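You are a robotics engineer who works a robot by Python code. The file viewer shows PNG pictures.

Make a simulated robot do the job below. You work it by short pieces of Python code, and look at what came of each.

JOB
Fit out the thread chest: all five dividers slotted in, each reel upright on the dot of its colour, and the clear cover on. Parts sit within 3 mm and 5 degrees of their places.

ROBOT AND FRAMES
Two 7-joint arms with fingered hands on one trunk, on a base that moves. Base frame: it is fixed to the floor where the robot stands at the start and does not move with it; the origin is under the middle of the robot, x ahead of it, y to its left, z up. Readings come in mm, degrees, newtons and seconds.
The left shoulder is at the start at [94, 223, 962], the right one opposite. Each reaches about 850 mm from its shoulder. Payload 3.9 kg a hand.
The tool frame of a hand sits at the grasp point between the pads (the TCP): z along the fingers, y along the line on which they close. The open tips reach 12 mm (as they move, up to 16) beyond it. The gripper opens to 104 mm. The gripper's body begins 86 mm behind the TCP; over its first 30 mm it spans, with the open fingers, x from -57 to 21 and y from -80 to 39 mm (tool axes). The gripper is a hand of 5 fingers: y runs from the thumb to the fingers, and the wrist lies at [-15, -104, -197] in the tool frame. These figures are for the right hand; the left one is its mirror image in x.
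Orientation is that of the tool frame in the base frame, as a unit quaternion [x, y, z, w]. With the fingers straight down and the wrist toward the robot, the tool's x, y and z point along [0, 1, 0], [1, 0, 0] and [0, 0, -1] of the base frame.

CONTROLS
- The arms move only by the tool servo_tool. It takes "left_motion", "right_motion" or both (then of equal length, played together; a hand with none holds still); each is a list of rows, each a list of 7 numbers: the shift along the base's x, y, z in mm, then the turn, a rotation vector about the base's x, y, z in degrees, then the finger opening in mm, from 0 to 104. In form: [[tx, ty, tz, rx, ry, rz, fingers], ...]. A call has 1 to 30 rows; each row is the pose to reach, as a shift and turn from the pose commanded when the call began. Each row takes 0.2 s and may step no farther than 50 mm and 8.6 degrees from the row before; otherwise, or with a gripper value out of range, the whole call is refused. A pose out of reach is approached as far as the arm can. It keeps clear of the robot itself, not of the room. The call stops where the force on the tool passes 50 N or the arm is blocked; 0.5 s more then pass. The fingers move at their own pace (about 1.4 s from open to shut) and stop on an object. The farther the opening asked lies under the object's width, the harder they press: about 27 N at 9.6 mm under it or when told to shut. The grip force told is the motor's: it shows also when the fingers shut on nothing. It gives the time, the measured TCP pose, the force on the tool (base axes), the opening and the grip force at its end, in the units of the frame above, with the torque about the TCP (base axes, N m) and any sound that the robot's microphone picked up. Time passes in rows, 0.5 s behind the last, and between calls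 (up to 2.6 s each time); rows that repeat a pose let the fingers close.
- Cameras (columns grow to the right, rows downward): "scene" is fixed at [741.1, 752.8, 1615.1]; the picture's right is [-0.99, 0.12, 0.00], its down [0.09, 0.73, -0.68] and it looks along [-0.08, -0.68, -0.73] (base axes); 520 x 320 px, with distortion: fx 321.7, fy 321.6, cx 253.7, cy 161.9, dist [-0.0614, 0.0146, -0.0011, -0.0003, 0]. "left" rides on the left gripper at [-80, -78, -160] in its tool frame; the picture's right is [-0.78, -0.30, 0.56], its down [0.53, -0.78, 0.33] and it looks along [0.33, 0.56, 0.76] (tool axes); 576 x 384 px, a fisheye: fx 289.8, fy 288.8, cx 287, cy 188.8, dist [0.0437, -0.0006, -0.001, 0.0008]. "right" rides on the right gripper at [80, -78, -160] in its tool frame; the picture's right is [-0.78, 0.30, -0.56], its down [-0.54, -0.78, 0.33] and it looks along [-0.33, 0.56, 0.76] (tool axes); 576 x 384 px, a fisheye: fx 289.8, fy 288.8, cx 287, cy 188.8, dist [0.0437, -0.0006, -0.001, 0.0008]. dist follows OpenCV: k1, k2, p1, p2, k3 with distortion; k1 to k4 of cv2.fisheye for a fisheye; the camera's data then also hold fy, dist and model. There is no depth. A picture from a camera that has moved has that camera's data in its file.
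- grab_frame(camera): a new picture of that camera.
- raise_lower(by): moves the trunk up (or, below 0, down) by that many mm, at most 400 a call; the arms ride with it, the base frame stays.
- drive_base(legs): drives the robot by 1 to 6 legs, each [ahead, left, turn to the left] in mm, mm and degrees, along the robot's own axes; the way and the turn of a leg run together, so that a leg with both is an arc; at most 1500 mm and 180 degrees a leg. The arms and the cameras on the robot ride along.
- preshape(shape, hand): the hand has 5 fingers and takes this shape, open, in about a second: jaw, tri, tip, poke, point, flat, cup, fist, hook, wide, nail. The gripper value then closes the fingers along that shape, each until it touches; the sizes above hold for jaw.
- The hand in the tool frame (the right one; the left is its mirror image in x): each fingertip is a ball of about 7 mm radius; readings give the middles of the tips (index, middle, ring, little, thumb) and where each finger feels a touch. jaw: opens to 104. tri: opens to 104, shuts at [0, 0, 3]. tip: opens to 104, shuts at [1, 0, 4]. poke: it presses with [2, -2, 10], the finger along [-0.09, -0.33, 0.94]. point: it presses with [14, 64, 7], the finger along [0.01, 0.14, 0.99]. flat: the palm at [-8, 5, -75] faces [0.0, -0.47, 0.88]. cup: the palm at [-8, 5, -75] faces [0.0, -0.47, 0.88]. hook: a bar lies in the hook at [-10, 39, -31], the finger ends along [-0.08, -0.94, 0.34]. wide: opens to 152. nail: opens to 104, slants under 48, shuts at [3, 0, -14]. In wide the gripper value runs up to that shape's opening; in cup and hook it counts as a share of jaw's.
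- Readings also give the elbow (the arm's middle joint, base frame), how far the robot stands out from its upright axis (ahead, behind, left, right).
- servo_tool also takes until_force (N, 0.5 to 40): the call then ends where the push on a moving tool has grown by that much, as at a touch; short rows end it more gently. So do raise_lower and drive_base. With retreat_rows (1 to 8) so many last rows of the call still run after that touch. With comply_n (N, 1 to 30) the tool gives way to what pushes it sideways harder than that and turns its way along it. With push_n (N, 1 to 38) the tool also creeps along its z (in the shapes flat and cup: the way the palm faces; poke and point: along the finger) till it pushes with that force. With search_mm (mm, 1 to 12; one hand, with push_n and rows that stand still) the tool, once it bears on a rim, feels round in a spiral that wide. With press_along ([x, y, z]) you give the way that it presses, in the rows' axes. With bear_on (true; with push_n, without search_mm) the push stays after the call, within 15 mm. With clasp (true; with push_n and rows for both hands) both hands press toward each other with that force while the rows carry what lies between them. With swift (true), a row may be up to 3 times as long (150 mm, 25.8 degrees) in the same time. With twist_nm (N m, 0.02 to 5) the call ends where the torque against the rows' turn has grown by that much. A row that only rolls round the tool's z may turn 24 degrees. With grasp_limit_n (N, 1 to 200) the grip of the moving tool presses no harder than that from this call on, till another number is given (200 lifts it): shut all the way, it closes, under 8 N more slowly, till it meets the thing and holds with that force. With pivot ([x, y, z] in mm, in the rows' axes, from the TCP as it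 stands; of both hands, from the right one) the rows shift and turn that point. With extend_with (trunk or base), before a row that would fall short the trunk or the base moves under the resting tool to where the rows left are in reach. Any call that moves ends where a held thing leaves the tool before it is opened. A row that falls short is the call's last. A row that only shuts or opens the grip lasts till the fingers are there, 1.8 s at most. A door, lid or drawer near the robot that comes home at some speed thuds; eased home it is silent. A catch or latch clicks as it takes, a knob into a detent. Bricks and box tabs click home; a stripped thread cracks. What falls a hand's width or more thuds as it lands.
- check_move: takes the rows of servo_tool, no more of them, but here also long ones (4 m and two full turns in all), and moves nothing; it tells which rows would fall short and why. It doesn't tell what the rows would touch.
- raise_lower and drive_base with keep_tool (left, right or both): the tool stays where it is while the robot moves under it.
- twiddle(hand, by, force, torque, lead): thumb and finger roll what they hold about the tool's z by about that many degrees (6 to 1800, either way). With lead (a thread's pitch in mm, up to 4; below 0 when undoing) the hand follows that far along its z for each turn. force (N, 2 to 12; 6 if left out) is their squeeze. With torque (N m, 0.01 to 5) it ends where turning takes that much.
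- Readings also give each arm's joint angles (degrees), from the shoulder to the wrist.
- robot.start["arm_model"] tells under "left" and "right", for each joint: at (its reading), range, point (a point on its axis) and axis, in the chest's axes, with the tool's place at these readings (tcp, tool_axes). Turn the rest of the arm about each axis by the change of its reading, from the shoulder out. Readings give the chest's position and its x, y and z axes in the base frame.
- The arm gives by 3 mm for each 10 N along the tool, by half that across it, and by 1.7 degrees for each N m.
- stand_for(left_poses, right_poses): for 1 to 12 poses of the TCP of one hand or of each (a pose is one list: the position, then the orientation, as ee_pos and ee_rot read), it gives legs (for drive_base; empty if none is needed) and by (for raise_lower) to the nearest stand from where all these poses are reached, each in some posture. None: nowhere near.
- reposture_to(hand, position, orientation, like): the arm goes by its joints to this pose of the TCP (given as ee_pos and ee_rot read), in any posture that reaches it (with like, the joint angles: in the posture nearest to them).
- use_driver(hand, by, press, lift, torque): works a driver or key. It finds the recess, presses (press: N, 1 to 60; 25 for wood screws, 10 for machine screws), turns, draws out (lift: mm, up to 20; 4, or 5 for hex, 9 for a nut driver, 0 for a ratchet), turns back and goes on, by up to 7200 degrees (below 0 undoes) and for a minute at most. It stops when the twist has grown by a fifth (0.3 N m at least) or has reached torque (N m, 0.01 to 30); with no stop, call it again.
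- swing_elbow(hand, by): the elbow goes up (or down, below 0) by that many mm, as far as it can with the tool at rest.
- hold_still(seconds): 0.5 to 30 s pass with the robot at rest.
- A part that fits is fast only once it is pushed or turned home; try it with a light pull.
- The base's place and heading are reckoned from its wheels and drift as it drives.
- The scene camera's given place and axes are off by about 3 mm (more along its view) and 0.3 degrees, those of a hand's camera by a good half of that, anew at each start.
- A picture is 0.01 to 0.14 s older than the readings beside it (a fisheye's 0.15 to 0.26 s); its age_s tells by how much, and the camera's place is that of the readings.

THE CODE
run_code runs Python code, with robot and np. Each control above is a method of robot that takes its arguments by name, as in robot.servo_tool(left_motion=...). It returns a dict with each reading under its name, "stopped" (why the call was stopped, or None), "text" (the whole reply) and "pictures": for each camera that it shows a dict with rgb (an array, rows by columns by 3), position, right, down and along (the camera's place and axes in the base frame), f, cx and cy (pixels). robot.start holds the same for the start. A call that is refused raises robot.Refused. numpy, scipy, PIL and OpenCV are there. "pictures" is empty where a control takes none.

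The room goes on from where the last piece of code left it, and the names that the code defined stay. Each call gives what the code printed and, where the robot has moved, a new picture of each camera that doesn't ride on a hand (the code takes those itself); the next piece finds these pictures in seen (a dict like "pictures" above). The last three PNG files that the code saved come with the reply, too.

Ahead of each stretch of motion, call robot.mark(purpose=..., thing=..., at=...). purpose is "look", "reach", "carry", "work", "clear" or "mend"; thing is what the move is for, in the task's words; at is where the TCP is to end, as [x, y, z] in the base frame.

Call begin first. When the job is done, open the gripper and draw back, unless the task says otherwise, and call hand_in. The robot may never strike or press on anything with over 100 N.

Request:
begin()

```text
The code runs in /workdir/runs/start0.
clock: 0.0
left_ee_pos: [554.8, 231.7, 1103.4]
left_ee_rot: [0.707, 0.707, -0.001, -0.001]
left_wrist_force: [0.2, -1.1, -0.4]
left_ft_torque: [-0.03, 0.03, 0.0]
left_gripper_width: 104.0
left_grip_force: 0.1
left_shape: jaw
left_fingertips: [[-6.2, 57.9, 3.5], [10.6, 58.9, 3.6], [27.8, 60.0, -0.1], [43.7, 56.9, -19.7], [-0.3, -58.6, 2.3]]
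left_joint angles: [127.9, 37.3, -52.5, 85.4, 73.3, -115.4, 40.0]
left_elbow: [342.3, 407.5, 1067.1]
right_ee_pos: [486.9, -232.9, 1095.3]
right_ee_rot: [0.707, 0.707, 0.0, -0.001]
right_wrist_force: [0.0, -0.1, 1.1]
right_ft_torque: [-0.02, 0.02, -0.02]
right_gripper_width: 103.5
right_grip_force: 0.1
right_shape: jaw
right_fingertips: [[6.5, 58.1, 3.2], [-11.5, 59.0, 4.5], [-27.9, 59.3, 1.0], [-43.2, 57.5, -18.2], [0.0, -58.4, 1.8]]
right_joint angles: [133.6, 45.9, -57.7, 99.3, -93.8, 115.3, -129.6]
right_elbow: [303.6, -445.4, 1078.9]
trunk travel left (down, up): [-100.0, 291.0]
robot x, y, heading: [-2.5, -1.4, -0.1]
stands out: [630.0, 446.0, 489.0, 526.0]
chest position: [58.7, 0.2, 973.9]
chest axes: [[0.9545, 0.0, -0.2982], [0.0, 1.0, 0.0001], [0.2982, -0.0001, 0.9545]]
at 0 s; pictures: scene
```

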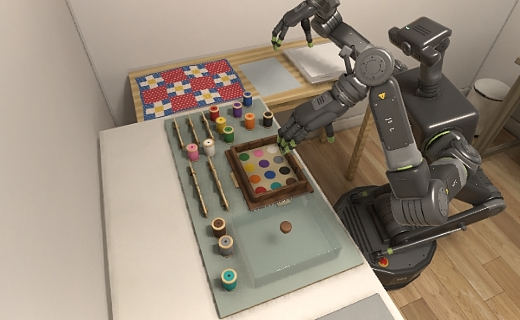

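```python
import numpy as np, cv2, json
from PIL import Image
print(robot.start.keys())
for k,v in robot.start.items():
    if k not in ('pictures','text'): print(k, v)
P={}
for c in ['scene','left','right']:
    r=robot.grab_frame(camera=c)
    p=r['pictures'][c]; P[c]=p
    print(c,{k:v for k,v in p.items() if k!='rgb'})
def save(p,name,s=2,box=None):
    im=Image.fromarray(np.asarray(p['rgb'] if isinstance(p,dict) else p).astype(np.uint8))
    if box: im=im.crop(box)
    im=im.resize((int(im.width*s),int(im.height*s)),Image.BICUBIC); im.save(name)
save(P['scene'],'s.png',5,(150,80,380,320))
save(P['left'],'l.png',2.5)
save(P['right'],'r.png',2.5)
```

```text
dict_keys(['stopped', 'text', 'clock', 'left_ee_pos', 'left_ee_rot', 'left_wrist_force', 'left_ft_torque', 'left_gripper_width', 'left_grip_force', 'left_shape', 'left_fingertips', 'left_joint angles', 'left_elbow', 'right_ee_pos', 'right_ee_rot', 'right_wrist_force', 'right_ft_torque', 'right_gripper_width', 'right_grip_force', 'right_shape', 'right_fingertips', 'right_joint angles', 'right_elbow', 'trunk travel left (down, up)', 'robot x, y, heading', 'stands out', 'chest position', 'chest axes', 'pictures', 'arm_model'])
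stopped None
clock 0.0
left_ee_pos [554.8, 231.7, 1103.4]
left_ee_rot [0.707, 0.707, -0.001, -0.001]
left_wrist_force [0.2, -1.1, -0.4]
left_ft_torque [-0.03, 0.03, 0.0]
left_gripper_width 104.0
left_grip_force 0.1
left_shape jaw
left_fingertips [[-6.2, 57.9, 3.5], [10.6, 58.9, 3.6], [27.8, 60.0, -0.1], [43.7, 56.9, -19.7], [-0.3, -58.6, 2.3]]
left_joint angles [127.9, 37.3, -52.5, 85.4, 73.3, -115.4, 40.0]
left_elbow [342.3, 407.5, 1067.1]
right_ee_pos [486.9, -232.9, 1095.3]
right_ee_rot [0.707, 0.707, 0.0, -0.001]
right_wrist_force [0.0, -0.1, 1.1]
right_ft_torque [-0.02, 0.02, -0.02]
right_gripper_width 103.5
right_grip_force 0.1
right_shape jaw
right_fingertips [[6.5, 58.1, 3.2], [-11.5, 59.0, 4.5], [-27.9, 59.3, 1.0], [-43.2, 57.5, -18.2], [0.0, -58.4, 1.8]]
right_joint angles [133.6, 45.9, -57.7, 99.3, -93.8, 115.3, -129.6]
right_elbow [303.6, -445.4, 1078.9]
trunk travel left (down, up) [-100.0, 291.0]
robot x, y, heading [-2.5, -1.4, -0.1]
stands out [630.0, 446.0, 489.0, 526.0]
chest position [58.7, 0.2, 973.9]
chest axes [[0.9545, 0.0, -0.2982], [0.0, 1.0, 0.0001], [0.2982, -0.0001, 0.9545]]
arm_model {'left': {'at': [127.85, 37.28, -52.5, 85.4, 73.26, -115.37, 40.0], 'range': [[-66.0, 170.0], [-23.0, 147.0], [-147.0, 147.0], [2.0, 144.0], [-164.0, 164.0], [-115.0, 115.0], [-172.0, 172.0]], 'point': [[37.1, 153.6, 0.0], [37.1, 223.2, 0.0], [98.7, 282.7, 48.2], [242.6, 409.0, 176.1], [260.3, 365.9, 263.2], [271.3, 246.4, 430.2], [316.1, 246.4, 398.3]], 'axis': [[0.0, -1.0, 0.0001], [-0.6159, 0.0001, 0.7878], [-0.6269, -0.6057, -0.49], [0.7791, -0.4844, -0.3979], [-0.0539, 0.5807, -0.8124], [-0.3737, -0.7661, -0.5229], [-0.8136, 0.0001, 0.5814]], 'slides': [False, False, False, False, False, False, False], 'tcp': [430.1, 231.4, 273.4], 'tool_axes': [[0.0, 1.0, -0.0002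], [0.954, 0.0001, 0.2999], [0.2999, -0.0002, -0.954]]}, 'right': {'at': [133.63, 45.91, -57.73, 99.28, -93.81, 115.33, -129.61], 'range': [[-66.0, 170.0], [-23.0, 147.0], [-147.0, 147.0], [2.0, 144.0], [-164.0, 164.0], [-115.0, 115.0], [-172.0, 172.0]], 'point': [[37.1, -153.4, 0.0], [37.1, -222.9, 0.0], [86.4, -293.5, 47.4], [203.0, -446.5, 173.9], [211.9, -391.3, 255.5], [209.2, -248.1, 403.0], [253.9, -248.1, 371.0]], 'axis': [[0.0, -1.0, 0.0001], [0.6921, -0.0001, -0.7218], [0.5022, -0.7182, 0.4816], [-0.862, -0.3714, 0.345], [-0.013, 0.6965, 0.7174], [-0.4484, 0.6373, -0.6268], [0.8134, 0.0001, -0.5817]], 'slides': [False, False, False, False, False, False, False], 'tcp': [367.9, -233.1, 246.1], 'tool_axes': [[-0.0003, 1.0, -0.0002], [0.9541, 0.0003, 0.2995], [0.2995, -0.0001, -0.9541]]}}
scene {'position': array([ 741.1,  752.8, 1615.1]), 'right': array([-0.9926,  0.1215,  0.    ]), 'down': array([ 0.0891,  0.7277, -0.6801]), 'along': array([-0.0826, -0.6751, -0.7331]), 'f': 321.7, 'cx': 253.7, 'cy': 161.9, 'fy': 321.6, 'dist': array([-0.0614,  0.0146, -0.0011, -0.0003,  0.    ]), 'model': 'radial', 'age_s': 0.119}
left {'position': array([ 476. ,  148.8, 1263.3]), 'right': array([-0.2966, -0.7762, -0.5563]), 'down': array([-0.7771,  0.5348, -0.3319]), 'along': array([ 0.5552,  0.3339, -0.7618]), 'f': 289.8, 'cx': 287.0, 'cy': 188.8, 'fy': 288.8, 'dist': array([ 0.0437, -0.0006, -0.001 ,  0.0008]), 'model': 'fisheye', 'age_s': 0.204}
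right {'position': array([ 409.1, -153.2, 1255.2]), 'right': array([ 0.2965, -0.7763,  0.5562]), 'down': array([-0.7775, -0.5344, -0.3315]), 'along': array([ 0.5546, -0.3342, -0.7621]), 'f': 289.8, 'cx': 287.0, 'cy': 188.8, 'fy': 288.8, 'dist': array([ 0.0437, -0.0006, -0.001 ,  0.0008]), 'model': 'fisheye', 'age_s': 0.212}
at 0 s; pictures: s.png, l.png, r.png
```

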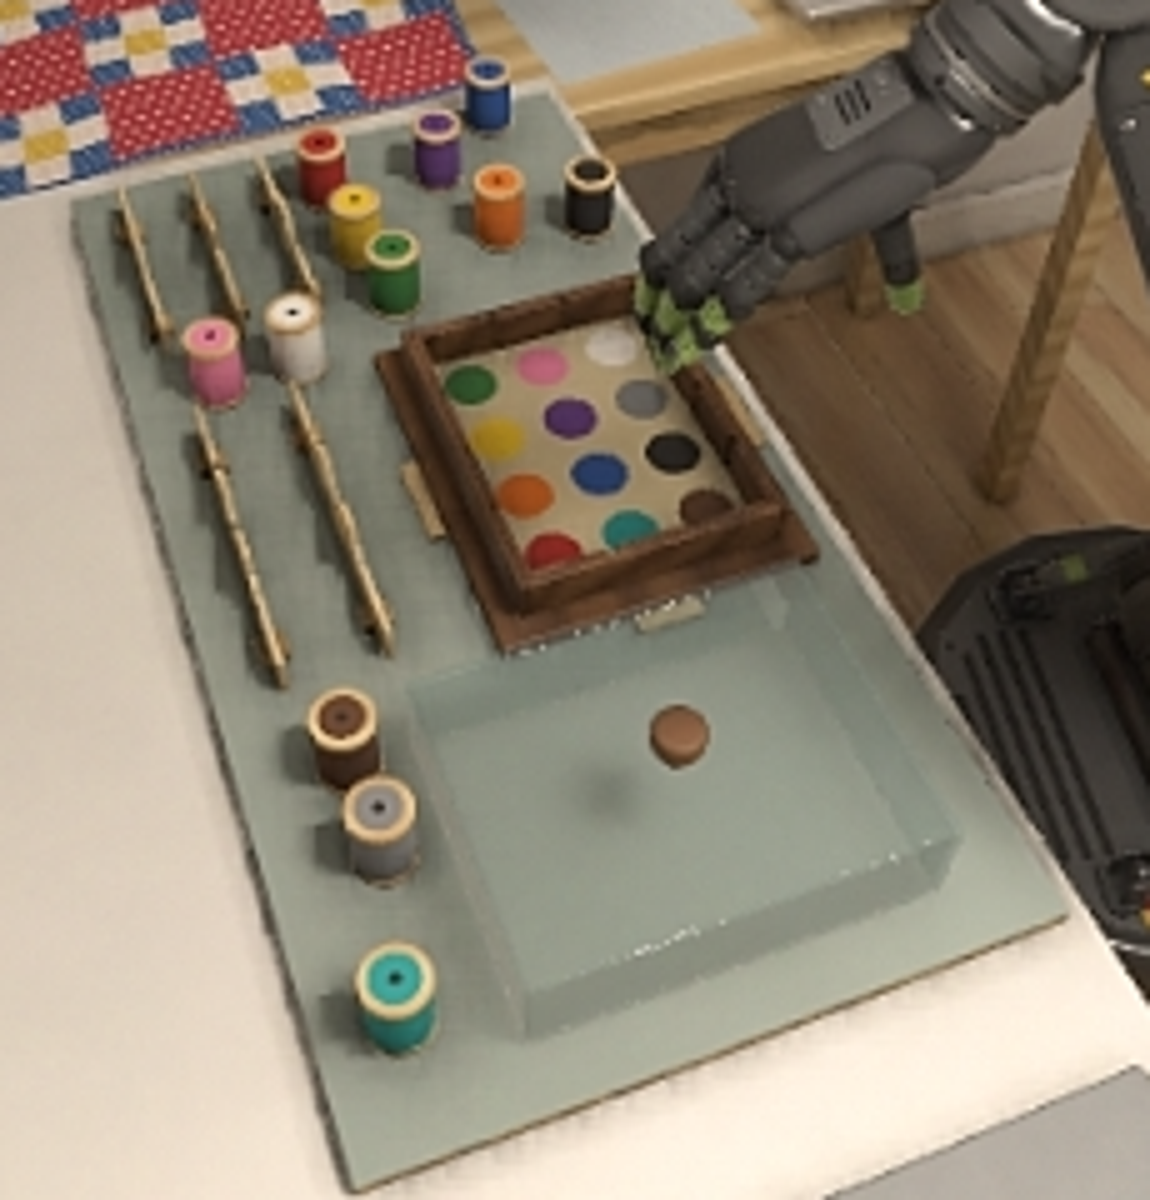

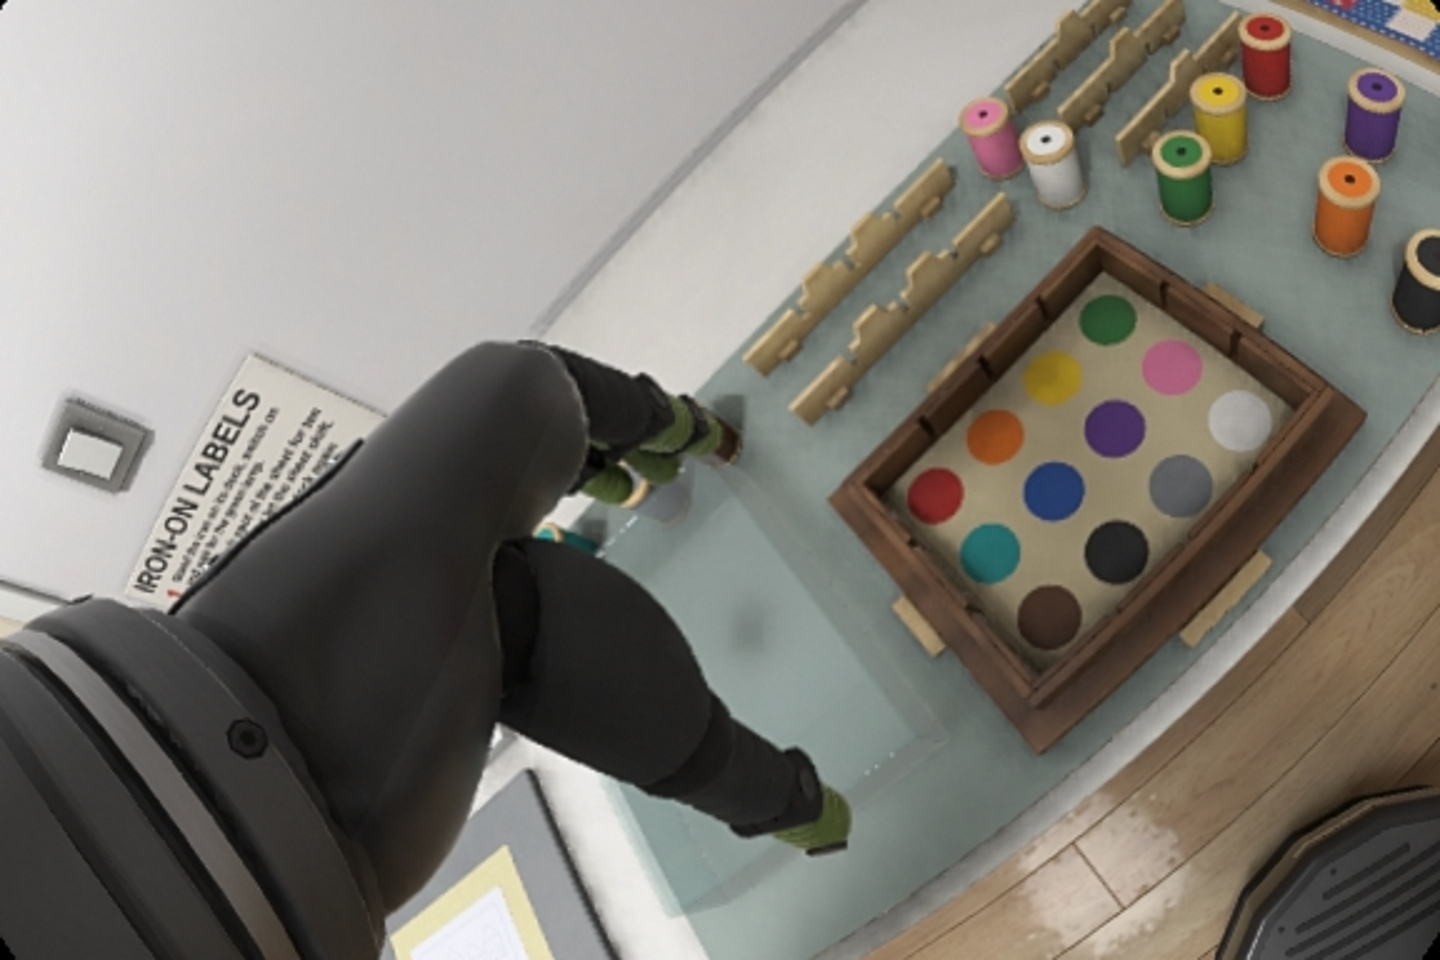

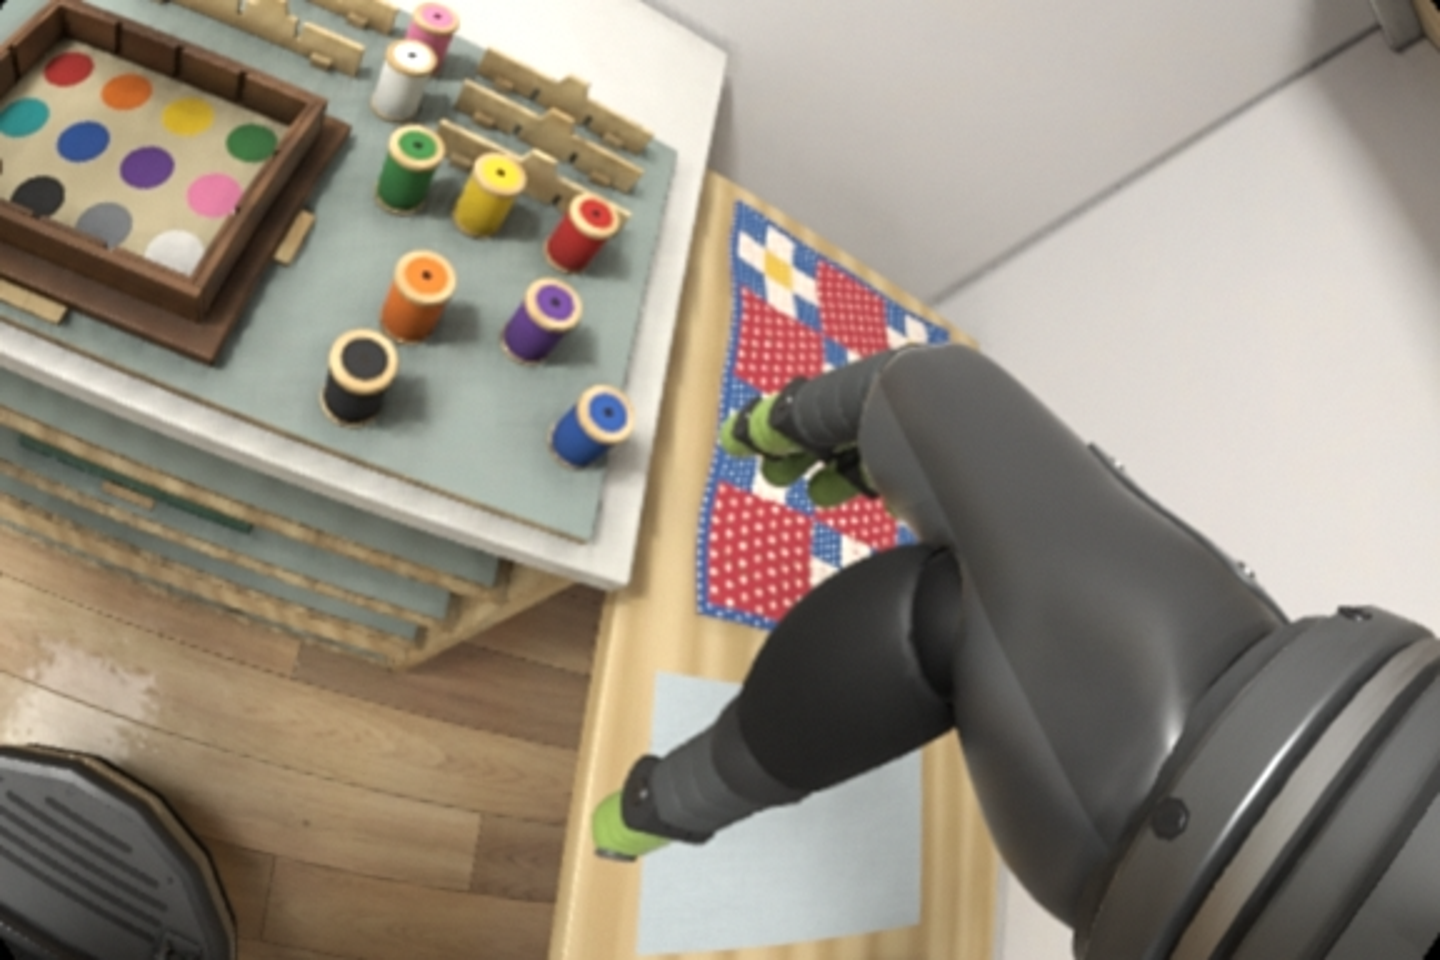

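```python
from scipy.spatial.transform import Rotation as Rot
from scipy.optimize import least_squares
from PIL import ImageDraw
def camR(p): return np.array([p['right'],p['down'],p['along']],float)
def KK(p): return np.array([[p['f'],0,p['cx']],[0,p.get('fy',p['f']),p['cy']],[0,0,1]],float)
def proj(p,X):
    X=np.atleast_2d(np.array(X,float))
    Xc=(X-np.array(p['position']))@camR(p).T
    d=np.array(p['dist'],float)
    if p['model']=='fisheye':
        r=np.hypot(Xc[:,0],Xc[:,1]); th=np.arctan2(r,Xc[:,2])
        td=th*(1+d[0]*th**2+d[1]*th**4+d[2]*th**6+d[3]*th**8)
        s=td/np.maximum(r,1e-9)
        return np.c_[p['f']*Xc[:,0]*s+p['cx'],p['fy']*Xc[:,1]*s+p['cy']]
    uv,_=cv2.projectPoints(Xc,np.zeros(3),np.zeros(3),KK(p),d)
    return uv[:,0]
def ray(p,uv):
    uv=np.atleast_2d(np.array(uv,float))
    d=np.array(p['dist'],float)
    if p['model']=='fisheye':
        x=(uv[:,0]-p['cx'])/p['f']; y=(uv[:,1]-p['cy'])/p['fy']; td=np.hypot(x,y); th=td.copy()
        for i in range(20):
            th=td/(1+d[0]*th**2+d[1]*th**4+d[2]*th**6+d[3]*th**8)
        s=np.sin(th)/np.maximum(td,1e-9)
        v=np.c_[x*s,y*s,np.cos(th)]
    else:
        n=cv2.undistortPoints(uv[:,None,:],KK(p),d)[:,0]
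        v=np.c_[n,np.ones(len(n))]
    v=v@camR(p)
    return v/np.linalg.norm(v,axis=1)[:,None]
def onz(p,uv,z):
    v=ray(p,uv); o=np.array(p['position'])
    return o+v*((z-o[2])/v[:,2])[:,None]
def tri(obs):
    A=np.zeros((3,3));b=np.zeros(3)
    for p,uv in obs:
        v=ray(p,uv)[0]; M=np.eye(3)-np.outer(v,v); A+=M; b+=M@np.array(p['position'])
    X=np.linalg.solve(A,b)
    return X,[np.round(proj(p,X)[0]-np.array(uv),1) for p,uv in obs]
def crop(p,name,box,s,grid=10):
    im=Image.fromarray(np.asarray(p['rgb']).astype(np.uint8)).crop(box)
    im=im.resize((int(im.width*s),int(im.height*s)),Image.BICUBIC)
    d=ImageDraw.Draw(im)
    if grid:
        for u in range((box[0]//grid+1)*grid,box[2],grid):
            x=(u-box[0]+.5)*s; d.line([x,0,x,6],fill=(255,0,0)); d.text((x-8,7),str(u),fill=(255,0,0))
        for v in range((box[1]//grid+1)*grid,box[3],grid):
            y=(v-box[1]+.5)*s; d.line([0,y,6,y],fill=(255,0,0)); d.text((8,y-5),str(v),fill=(255,0,0))
    im.save(name); return im
P0=dict(P)
crop(P['left'],'a.png',(285,0,515,180),6)
crop(P['left'],'b.png',(325,80,560,310),6)
crop(P['right'],'c.png',(0,0,280,200),5)
```

```text
at 0 s; pictures: a.png, b.png, c.png
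```

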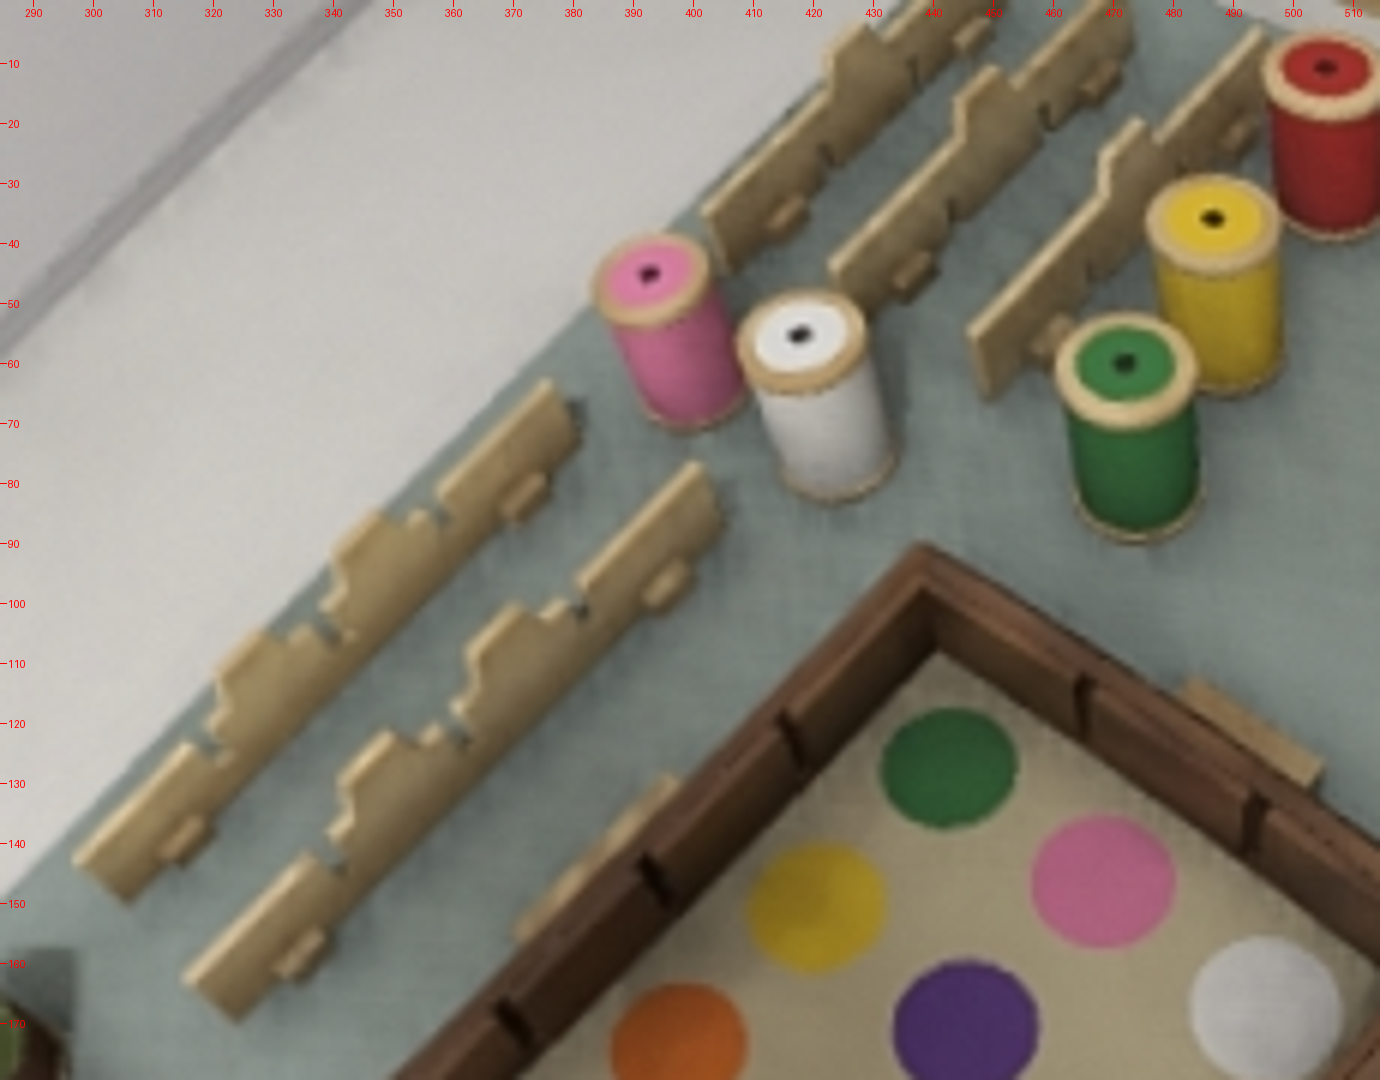

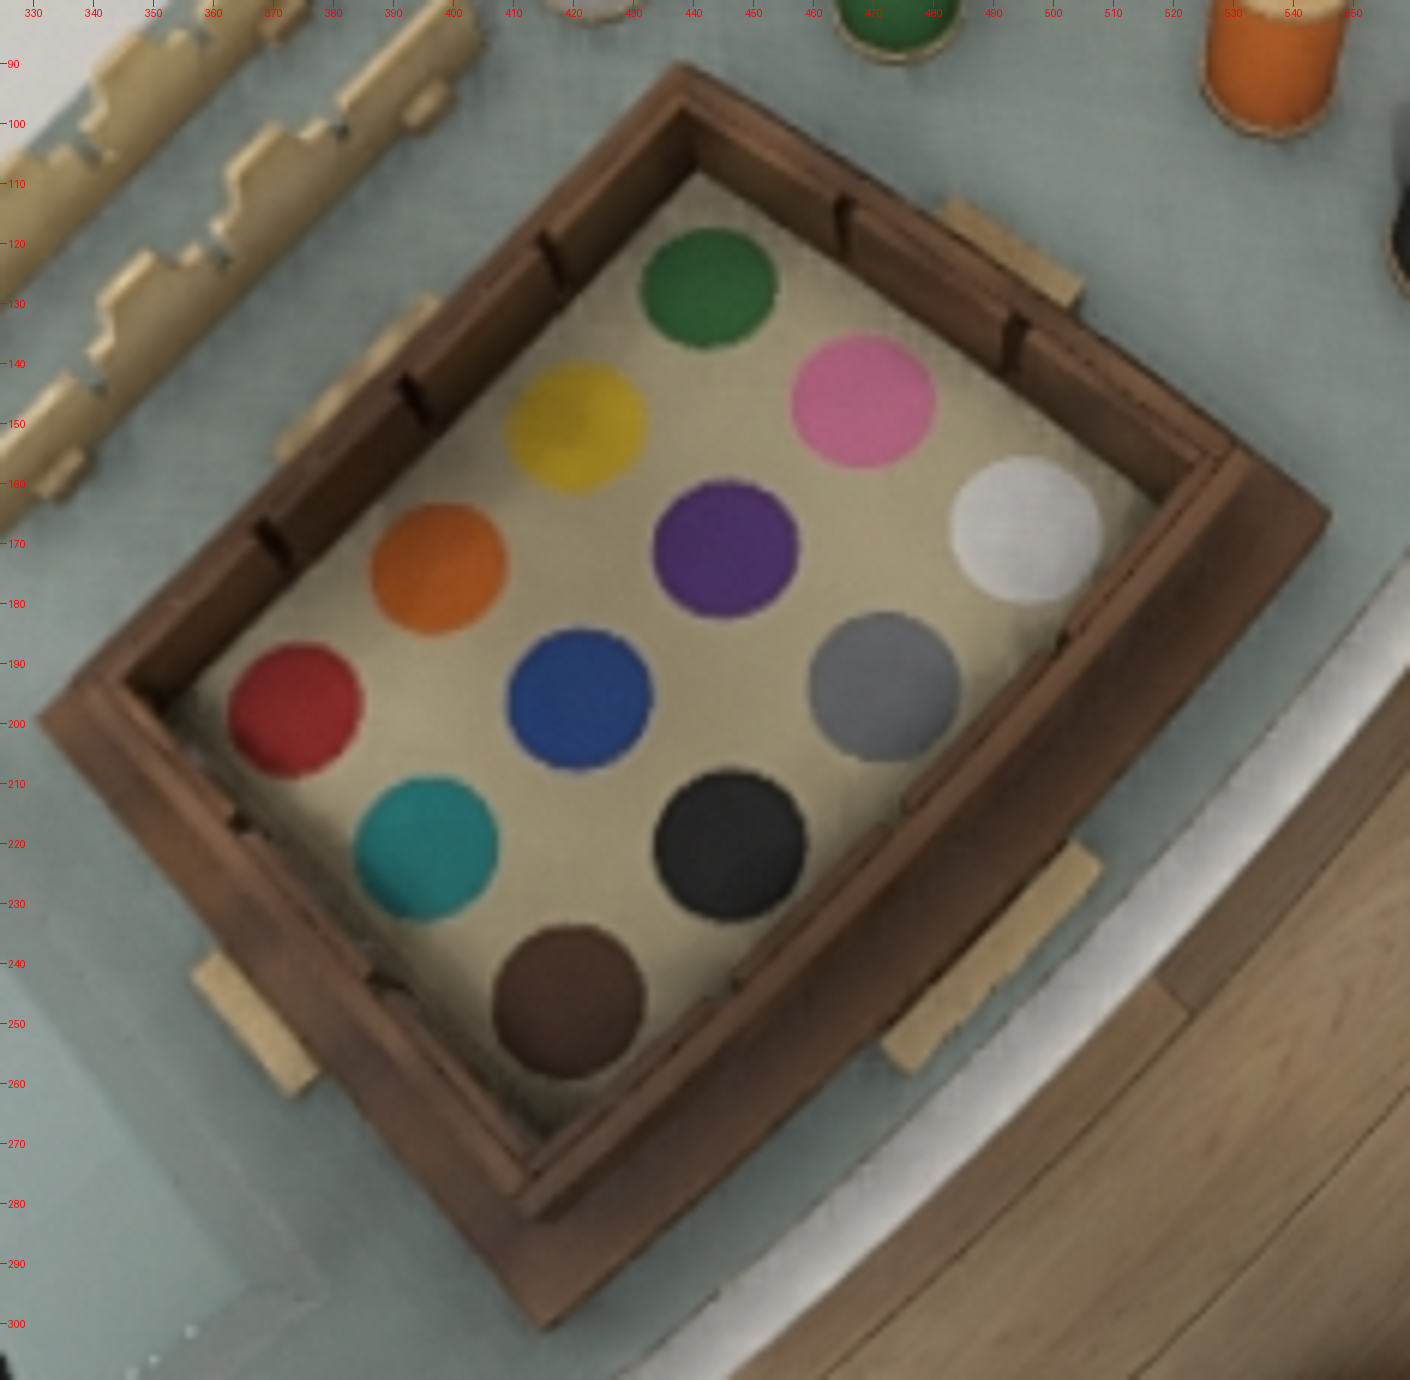

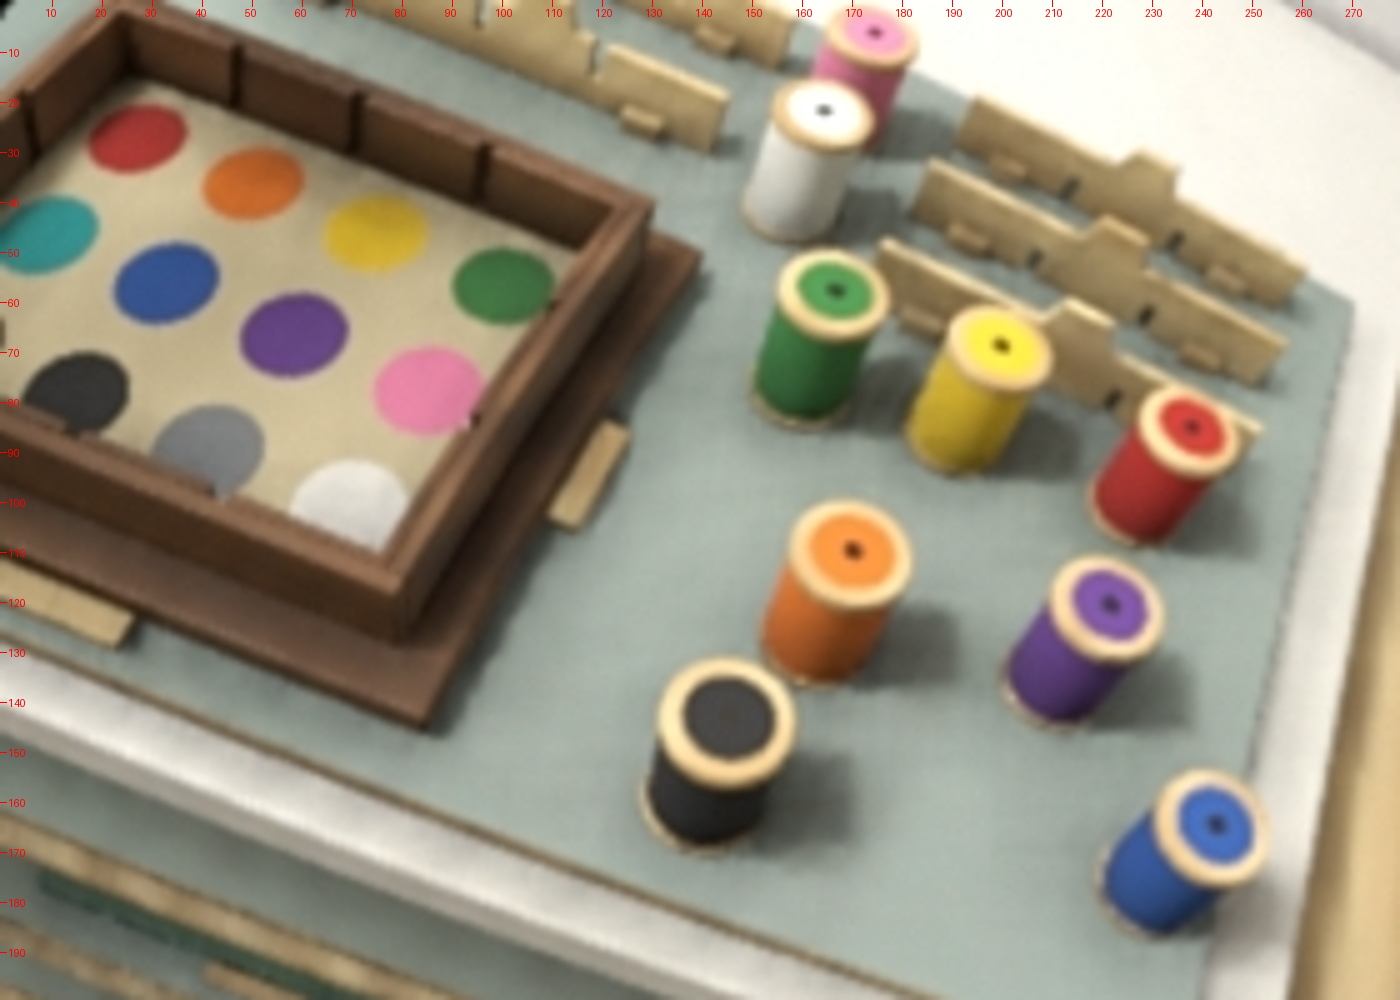

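```python
def c2p(x,y,box,s): return (x/s+box[0]-.5,y/s+box[1]-.5)
La=lambda x,y:c2p(x,y,(285,0),6)
Lb=lambda x,y:c2p(x,y,(325,80),6)
Rc=lambda x,y:c2p(x,y,(0,0),5)
Sc=lambda x,y:c2p(x,y,(150,80),5)
Lf=lambda x,y:c2p(x,y,(0,0),2.5)
L,R,S=P['left'],P['right'],P['scene']
pts={
'd_green':[(L,Lb(709,288)),(R,Rc(503,286)),(S,Sc(470,385))],
'd_yellow':[(L,Lb(577,427)),(R,Rc(376,233)),(S,Sc(497,438))],
'd_orange':[(L,Lb(438,568)),(R,Rc(253,184)),(S,Sc(525,495))],
'd_red':[(L,Lb(295,710)),(R,Rc(138,138))],
'd_pink':[(L,Lb(863,402)),(R,Rc(430,390)),(S,Sc(543,367))],
'd_purple':[(L,Lb(726,549)),(R,Rc(294,335)),(S,Sc(570,418))],
'd_blue':[(L,Lb(580,699)),(R,Rc(166,283)),(S,Sc(599,473))],
'd_black':[(L,Lb(730,845)),(S,Sc(672,453))],
'd_grey':[(L,Lb(884,687)),(S,Sc(642,398))],
'pink':[(L,La(650,274)),(R,Rc(875,33)),(S,Sc(210,335))],
'white':[(L,La(800,335)),(R,Rc(824,110)),(S,Sc(292,312))],
'green':[(L,La(1125,363)),(R,Rc(836,290)),(S,Sc(392,246))],
'yellow':[(L,La(1213,218)),(R,Rc(1001,345)),(S,Sc(354,199))],
'red':[(L,La(1326,67)),(R,Rc(1192,427)),(S,Sc(320,142))],
'orange':[(L,Lf(1350,179)),(R,Rc(853,551)),(S,Sc(499,179))],
'purple':[(L,Lf(1376,87)),(R,Rc(1111,605)),(S,Sc(436,123))],
'blue':[(R,Rc(1217,824)),(S,Sc(487,69))],
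'black':[(R,Rc(727,718)),(S,Sc(589,171))],
'rim_far_right':[(L,Lb(682,62)),(R,Rc(655,203)),(S,Sc(404,334))],
'rim_near_right':[(L,Lb(1241,446)),(R,Rc(393,590))],
'rim_far_left':[(L,Lb(92,668)),(S,Sc(521,590))],
'rim_near_left':[(L,Lb(530,1215)),(S,Sc(787,510))],
'base_near_right':[(L,Lb(1331,515)),(R,Rc(428,722))],
'base_far_right':[(R,Rc(702,255)),(S,Sc(375,355))],
'base_far_left':[(L,Lb(38,718)),(S,Sc(505,650))],
'base_near_left':[(L,Lb(543,1330)),(S,Sc(818,553))],
'L1 right top':[(L,La(697,462)),(R,Rc(728,95)),(S,Sc(294,385))],
'L1 left top':[(L,La(183,977)),(S,Sc(389,635))],
'L2 right top':[(L,La(548,381)),(S,Sc(198,408))],
'L2 left top':[(L,La(73,858)),(S,Sc(282,668))],
'S1 left top':[(L,La(968,333)),(R,Rc(882,239))],
'S1 right top':[(L,La(1260,28)),(R,Rc(1262,430)),(S,Sc(260,157))],
'S2 left top':[(L,La(830,263)),(R,Rc(931,159))],
'S2 right top':[(R,Rc(1287,345)),(S,Sc(192,173))],
'S3 left top':[(L,La(703,208)),(R,Rc(975,95))],
'S3 right top':[(R,Rc(1307,270)),(S,Sc(120,190))],
'S1 tab l':[(L,La(1102,160)),(R,Rc(1068,298))],
'S1 tab r':[(L,La(1138,119)),(R,Rc(1113,320))],
'S2 tab l':[(L,La(958,100)),(R,Rc(1105,217))],
'S2 tab r':[(L,La(993,66)),(R,Rc(1148,238))],
'S1 left bot':[(L,La(988,398))],
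'mat corner':[(R,Rc(1353,303)),(S,Sc(73,201))],
'mat corner2':[(R,Lf(588,540)),(S,Sc(552,92))],
}
for k,o in pts.items():
    if len(o)>1:
        X,e=tri(o); print(k,X.round(1),[tuple(x) for x in e])
```

```text
d_green [685.4  55.8 886.5] [(np.float64(-1.2), np.float64(0.1)), (np.float64(1.6), np.float64(-0.0)), (np.float64(0.8), np.float64(0.1))]
d_yellow [674.1 102.1 886.6] [(np.float64(-1.0), np.float64(0.0)), (np.float64(1.3), np.float64(0.0)), (np.float64(0.7), np.float64(0.0))]
d_orange [662.9 148.6 886.5] [(np.float64(-0.9), np.float64(0.3)), (np.float64(1.3), np.float64(0.0)), (np.float64(0.6), np.float64(-0.0))]
d_red [649.2 193.5 890.1] [(np.float64(0.1), np.float64(0.3)), (np.float64(0.3), np.float64(-0.2))]
d_pink [638.6  44.7 886.4] [(np.float64(-1.1), np.float64(0.1)), (np.float64(1.2), np.float64(0.1)), (np.float64(0.6), np.float64(-0.1))]
d_purple [627.5  91.  886.7] [(np.float64(-1.0), np.float64(0.1)), (np.float64(1.4), np.float64(-0.0)), (np.float64(0.7), np.float64(-0.0))]
d_blue [616.5 137.3 886.8] [(np.float64(-1.1), np.float64(0.0)), (np.float64(1.5), np.float64(-0.0)), (np.float64(0.8), np.float64(-0.0))]
d_black [571.1 124.5 883.4] [(np.float64(-0.0), np.float64(-0.8)), (np.float64(0.3), np.float64(0.1))]
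d_grey [581.6  77.9 884.3] [(np.float64(-0.0), np.float64(-0.7)), (np.float64(0.2), np.float64(0.1))]
pink [843.2  30.2 924.1] [(np.float64(-1.1), np.float64(0.2)), (np.float64(1.3), np.float64(0.2)), (np.float64(0.6), np.float64(0.2))]
white [792.4  15.5 924.1] [(np.float64(-1.2), np.float64(0.3)), (np.float64(1.4), np.float64(0.2)), (np.float64(0.7), np.float64(0.1))]
green [726.4 -37.6 924.7] [(np.float64(-1.0), np.float64(-0.0)), (np.float64(1.4), np.float64(0.0)), (np.float64(0.7), np.float64(0.2))]
yellow [748.2 -88.1 924.3] [(np.float64(-1.1), np.float64(-0.1)), (np.float64(1.5), np.float64(0.0)), (np.float64(0.7), np.float64(0.3))]
red [ 768.7 -152.7  924.3] [(np.float64(-1.1), np.float64(-0.1)), (np.float64(1.4), np.float64(0.0)), (np.float64(0.6), np.float64(0.3))]
orange [649.7 -96.4 925. ] [(np.float64(-1.0), np.float64(-0.2)), (np.float64(1.6), np.float64(-0.2)), (np.float64(0.7), np.float64(0.2))]
purple [ 686.9 -164.2  924.1] [(np.float64(-0.8), np.float64(-0.3)), (np.float64(1.4), np.float64(-0.2)), (np.float64(0.6), np.float64(0.3))]
blue [ 644.7 -223.2  924.2] [(np.float64(1.7), np.float64(-0.9)), (np.float64(0.5), np.float64(0.5))]
black [587.7 -98.  923.8] [(np.float64(2.1), np.float64(-1.2)), (np.float64(0.8), np.float64(0.4))]
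rim_far_right [724.7  30.6 912.8] [(np.float64(-1.4), np.float64(0.8)), (np.float64(1.4), np.float64(0.3)), (np.float64(0.5), np.float64(-0.2))]
rim_near_right [567.8  -5.2 916.2] [(np.float64(0.8), np.float64(2.0)), (np.float64(1.5), np.float64(-1.4))]
rim_far_left [678.6 230.  905.8] [(np.float64(-0.0), np.float64(1.2)), (np.float64(-0.5), np.float64(-0.4))]
rim_near_left [520.1 196.3 908.5] [(np.float64(-0.0), np.float64(-0.6)), (np.float64(0.2), np.float64(0.1))]
base_near_right [554.2 -25.6 886.2] [(np.float64(0.1), np.float64(0.3)), (np.float64(0.3), np.float64(-0.2))]
base_far_right [744.3  20.4 884.1] [(np.float64(1.0), np.float64(-0.5)), (np.float64(0.4), np.float64(0.3))]
base_far_left [689.2 253.2 882.6] [(np.float64(-0.0), np.float64(0.3)), (np.float64(-0.2), np.float64(-0.1))]
base_near_left [500.6 208.  880.6] [(np.float64(-0.1), np.float64(-0.9)), (np.float64(0.4), np.float64(0.1))]
L1 right top [795.6  55.  901.6] [(np.float64(-1.3), np.float64(0.8)), (np.float64(0.9), np.float64(0.5)), (np.float64(0.3), np.float64(-0.3))]
L1 left top [751.9 246.5 899.1] [(np.float64(-0.0), np.float64(0.8)), (np.float64(-0.4), np.float64(-0.3))]
L2 right top [855.7  66.3 899.4] [(np.float64(-0.0), np.float64(0.2)), (np.float64(-0.1), np.float64(-0.1))]
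L2 left top [810.1 260.5 899.1] [(np.float64(-0.0), np.float64(1.0)), (np.float64(-0.5), np.float64(-0.5))]
S1 left top [775.4 -26.3 905.3] [(np.float64(0.1), np.float64(0.3)), (np.float64(0.2), np.float64(-0.2))]
S1 right top [ 813.8 -172.8  901. ] [(np.float64(-0.8), np.float64(0.2)), (np.float64(0.8), np.float64(0.1)), (np.float64(0.4), np.float64(0.0))]
S2 left top [821.9 -15.3 907.4] [(np.float64(0.2), np.float64(0.4)), (np.float64(0.3), np.float64(-0.3))]
S2 right top [ 862.6 -160.7  900.6] [(np.float64(0.3), np.float64(-0.1)), (np.float64(0.1), np.float64(0.1))]
S3 left top [870.6  -4.5 905.7] [(np.float64(0.3), np.float64(0.7)), (np.float64(0.5), np.float64(-0.5))]
S3 right top [ 912.4 -148.8  899.6] [(np.float64(0.5), np.float64(-0.2)), (np.float64(0.2), np.float64(0.2))]
S1 tab l [791.  -89.9 916.2] [(np.float64(-0.1), np.float64(-0.2)), (np.float64(-0.2), np.float64(0.2))]
S1 tab r [ 793.9 -106.8  918. ] [(np.float64(-0.0), np.float64(0.0)), (np.float64(0.0), np.float64(-0.0))]
S2 tab l [838.2 -78.7 917.2] [(np.float64(0.0), np.float64(0.1)), (np.float64(0.1), np.float64(-0.0))]
S2 tab r [842.1 -95.6 917.6] [(np.float64(-0.1), np.float64(-0.1)), (np.float64(-0.0), np.float64(0.1))]
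mat corner [ 951.8 -173.7  873. ] [(np.float64(0.6), np.float64(-0.2)), (np.float64(0.2), np.float64(0.3))]
mat corner2 [ 592.1 -257.   875.9] [(np.float64(1.0), np.float64(-0.6)), (np.float64(0.3), np.float64(0.3))]
at 0 s; pictures: none, as the robot has not moved
```

```python
np.set_printoptions(suppress=True,precision=2,linewidth=160)
def Rdown(yaw,tilt=0,roll=0):
    # tool orientation: fingers down, closing line at yaw; tilt about tool x; roll about tool y
    R0=np.array([[0,1,0],[1,0,0],[0,0,-1]],float).T
    return Rot.from_euler('z',yaw,degrees=True)*Rot.from_matrix(R0)*Rot.from_euler('x',tilt,degrees=True)*Rot.from_euler('y',roll,degrees=True)
def pose(p,yaw,tilt=0,roll=0): return [float(x) for x in p]+[float(x) for x in Rdown(yaw,tilt,roll).as_quat()]
for nm,o in {'brown':[(S,Sc(341,717))],'grey':[(S,Sc(379,807))],'teal':[(S,Sc(395,978))]}.items():
    print(nm,onz(S,o[0][1],924.3))
print('knob',[onz(S,Sc(680,730),z) for z in (930,950,970)])
print('table corner',tri([(R,Lf(628,585)),(S,Sc(553,80))]))
print('table edge',onz(S,[Sc(1150,1020),Sc(800,470),Sc(600,150)],872))
print('floor pts: shelf leg',onz(R,[Lf(405,668),Lf(0,530)],0),onz(R,[Lf(405,668),Lf(0,530)],100))
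for z in (100,200,300): print('base edge',z,onz(R,[Lf(0,745),Lf(70,750),Lf(190,835),Lf(235,930)],z),onz(L,[Lf(1440,790),Lf(1340,795),Lf(1240,880)],z),onz(S,[(334,206),(345,190),(360,186)],z))
lp=[pose([775,150,915],13.5),pose([833,163,915],13.5),pose([640,115,930],13.5),pose([590,105,930],13.5),pose([790,420,915],13.5),pose([600,360,960],13.5)]
rp=[pose([890,-75,915],13.5),pose([793,-98,915],13.5),pose([615,135,925],103.5),pose([635,65,925],103.5),pose([588,-98,915],13.5),pose([645,-223,915],13.5),pose([843,30,915],13.5),pose([560,170,925],58),pose([652,194,925],58)]
print(robot.stand_for(left_poses=lp,right_poses=rp))
print(robot.stand_for(left_poses=lp))
print(robot.stand_for(right_poses=rp))
save(S,'s.png',2.7)
```

```text
brown [[777.77 312.15 924.3 ]]
grey [[762.12 364.67 924.3 ]]
teal [[760.55 450.71 924.3 ]]
knob [array([[612.15, 343.53, 930.  ]]), array([[615.92, 355.48, 950.  ]]), array([[619.68, 367.43, 970.  ]])]
table corner (array([ 586.57, -296.57,  859.43]), [array([ 0.3, -0.2]), array([0.1, 0.1])])
table edge [[ 409.74  494.44  872.  ]
 [ 494.04  137.25  872.  ]
 [ 566.76 -188.2   872.  ]]
floor pts: shelf leg [[ 620.51 -294.81    0.  ]
 [ 446.6   404.64    0.  ]] [[ 603.66 -283.53  100.  ]
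 [ 443.61  360.2   100.  ]]
base edge 100 [[ 191.17  189.43  100.  ]
 [ 243.29   95.67  100.  ]
 [ 227.47 -110.1   100.  ]
 [ 131.45 -222.5   100.  ]] [[ 200.04 -169.64  100.  ]
 [ 275.64  -37.23  100.  ]
 [ 239.66  141.75  100.  ]] [[ 155.82 -244.31  100.  ]
 [  56.83 -348.55  100.  ]
 [ -43.56 -366.58  100.  ]]
base edge 200 [[ 210.04  159.77  200.  ]
 [ 257.64   74.12  200.  ]
 [ 243.2  -113.83  200.  ]
 [ 155.49 -216.5   200.  ]] [[ 223.76 -142.27  200.  ]
 [ 292.86  -21.24  200.  ]
 [ 259.98  142.36  200.  ]] [[ 194.45 -178.49  200.  ]
 [ 101.99 -275.86  200.  ]
 [   8.23 -292.7   200.  ]]
base edge 300 [[ 228.9   130.11  300.  ]
 [ 271.99   52.58  300.  ]
 [ 258.92 -117.56  300.  ]
 [ 179.52 -210.5   300.  ]] [[ 247.48 -114.9   300.  ]
 [ 310.09   -5.25  300.  ]
 [ 280.29  142.97  300.  ]] [[ 233.08 -112.68  300.  ]
 [ 147.16 -203.16  300.  ]
 [  60.02 -218.82  300.  ]]
{'stopped': None, 'text': 'legs: [[225.0, 0.0, 0.0]]\nby: 0.0', 'legs': [[225.0, 0.0, 0.0]], 'by': 0.0, 'pictures': {}}
{'stopped': None, 'text': 'legs: [[150.0, 0.0, 0.0]]\nby: 0.0', 'legs': [[150.0, 0.0, 0.0]], 'by': 0.0, 'pictures': {}}
{'stopped': None, 'text': 'legs: [[225.0, 0.0, 0.0]]\nby: 0.0', 'legs': [[225.0, 0.0, 0.0]], 'by': 0.0, 'pictures': {}}
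at 0 s; pictures: scene, s.png
```

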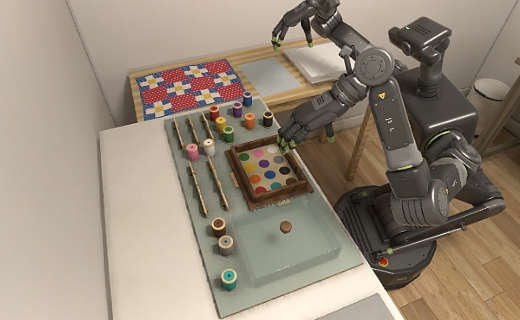

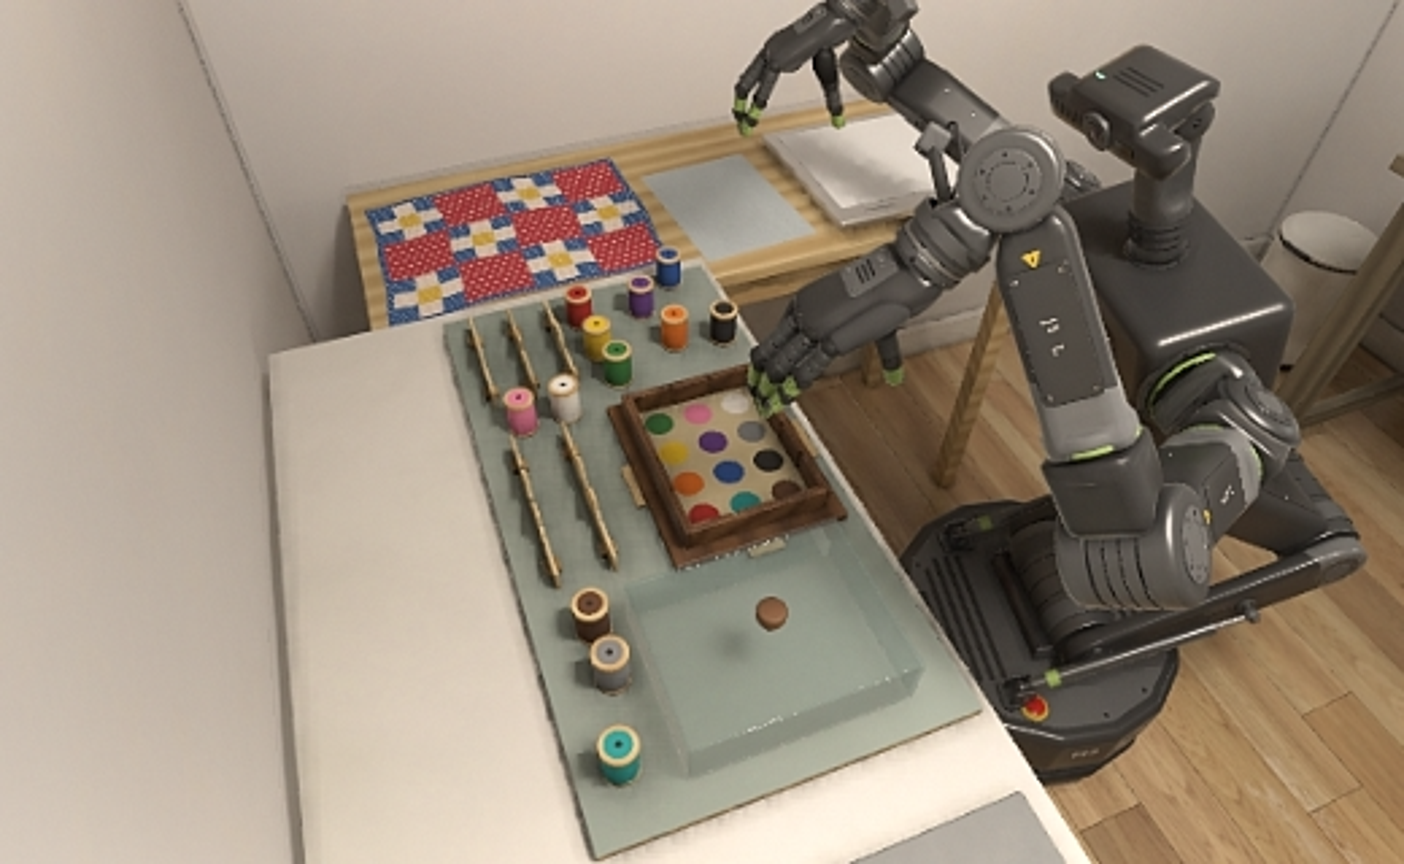

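```python
for nm,ps in [('S3',[pose([890,-75,912],13.5)]),('S2',[pose([842,-87,912],13.5)]),('S1',[pose([793,-98,912],13.5)]),('pinkR',[pose([843,30,912],13.5)]),('ins',[pose([615,135,925],103.5)]),('ins2',[pose([635,65,925],103.5)]),('black',[pose([588,-98,915],13.5)])]:
    print(nm,robot.stand_for(right_poses=ps)['text'].replace('\n',' '))
st=robot.start
def rowto(hand,p,Rt,g,cur=None):
    cur=cur or st
    p0=np.array(cur[hand+'_ee_pos']);R0=Rot.from_quat(cur[hand+'_ee_rot'])
    return [float(x) for x in np.array(p)-p0]+[float(x) for x in (Rt*R0.inv()).as_rotvec(degrees=True)]+[g]
for x in (700,740,780,820,890):
    r=robot.check_move(right_motion=[rowto('right',[x,-75,912],Rdown(13.5),50)])
    print(x,r['text'])
crop(S,'a.png',(320,170,450,300),9)
crop(L,'b.png',(470,290,576,384),9)
crop(R,'c.png',(0,200,250,384),5)
```

```text
S3 legs: [[225.0, 75.0, 0.0]] by: 0.0
S2 legs: [[225.0, 0.0, 0.0]] by: 0.0
S1 legs: [[150.0, 0.0, 0.0]] by: 0.0
pinkR legs: [[225.0, 0.0, 0.0]] by: 0.0
ins legs: [[150.0, 75.0, 0.0]] by: 0.0
ins2 legs: [[150.0, 0.0, 0.0]] by: 0.0
black legs: [] by: 0.0
700 every row is in reach
right fingertips at the last pose, as now bent (base frame): [[753.0, -56.0, 911.0], [758.0, -72.0, 910.0], [762.0, -89.0, 914.0], [764.0, -104.0, 933.0], [641.0, -89.0, 911.0]]
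740 every row is in reach
right fingertips at the last pose, as now bent (base frame): [[793.0, -56.0, 911.0], [798.0, -72.0, 910.0], [802.0, -89.0, 914.0], [804.0, -104.0, 933.0], [681.0, -89.0, 911.0]]
780 every row is in reach
right fingertips at the last pose, as now bent (base frame): [[833.0, -56.0, 911.0], [838.0, -72.0, 910.0], [842.0, -89.0, 914.0], [844.0, -104.0, 933.0], [721.0, -89.0, 911.0]]
820 right hand would fall short: row 1 (row 1: joint 7 at its end (1 is at the shoulder); short by 32.0 mm and 1.0 degrees; no clear posture reaches the last pose from here; it does with the base 100.0 mm ahead and 0.0 to the left; it does with the tool turned by [26.0, -16.0, 0.0] degrees about the base axes; with extend_with the robot looks for a place from which the rows are in reach)
right fingertips at the last pose, as now bent (base frame): [[873.0, -56.0, 911.0], [878.0, -72.0, 910.0], [882.0, -89.0, 914.0], [884.0, -104.0, 933.0], [761.0, -89.0, 911.0]]
890 right hand would fall short: row 1 (row 1: joint 7 at its end (1 is at the shoulder); short by 117.0 mm and 4.0 degrees; no clear posture reaches the last pose from here; it does with the base 200.0 mm ahead and 0.0 to the left; with extend_with the robot looks for a place from which the rows are in reach)
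right fingertips at the last pose, as now bent (base frame): [[943.0, -56.0, 911.0], [948.0, -72.0, 910.0], [952.0, -89.0, 914.0], [954.0, -104.0, 933.0], [831.0, -89.0, 911.0]]
at 0 s; pictures: scene, a.png, b.png, c.png
```

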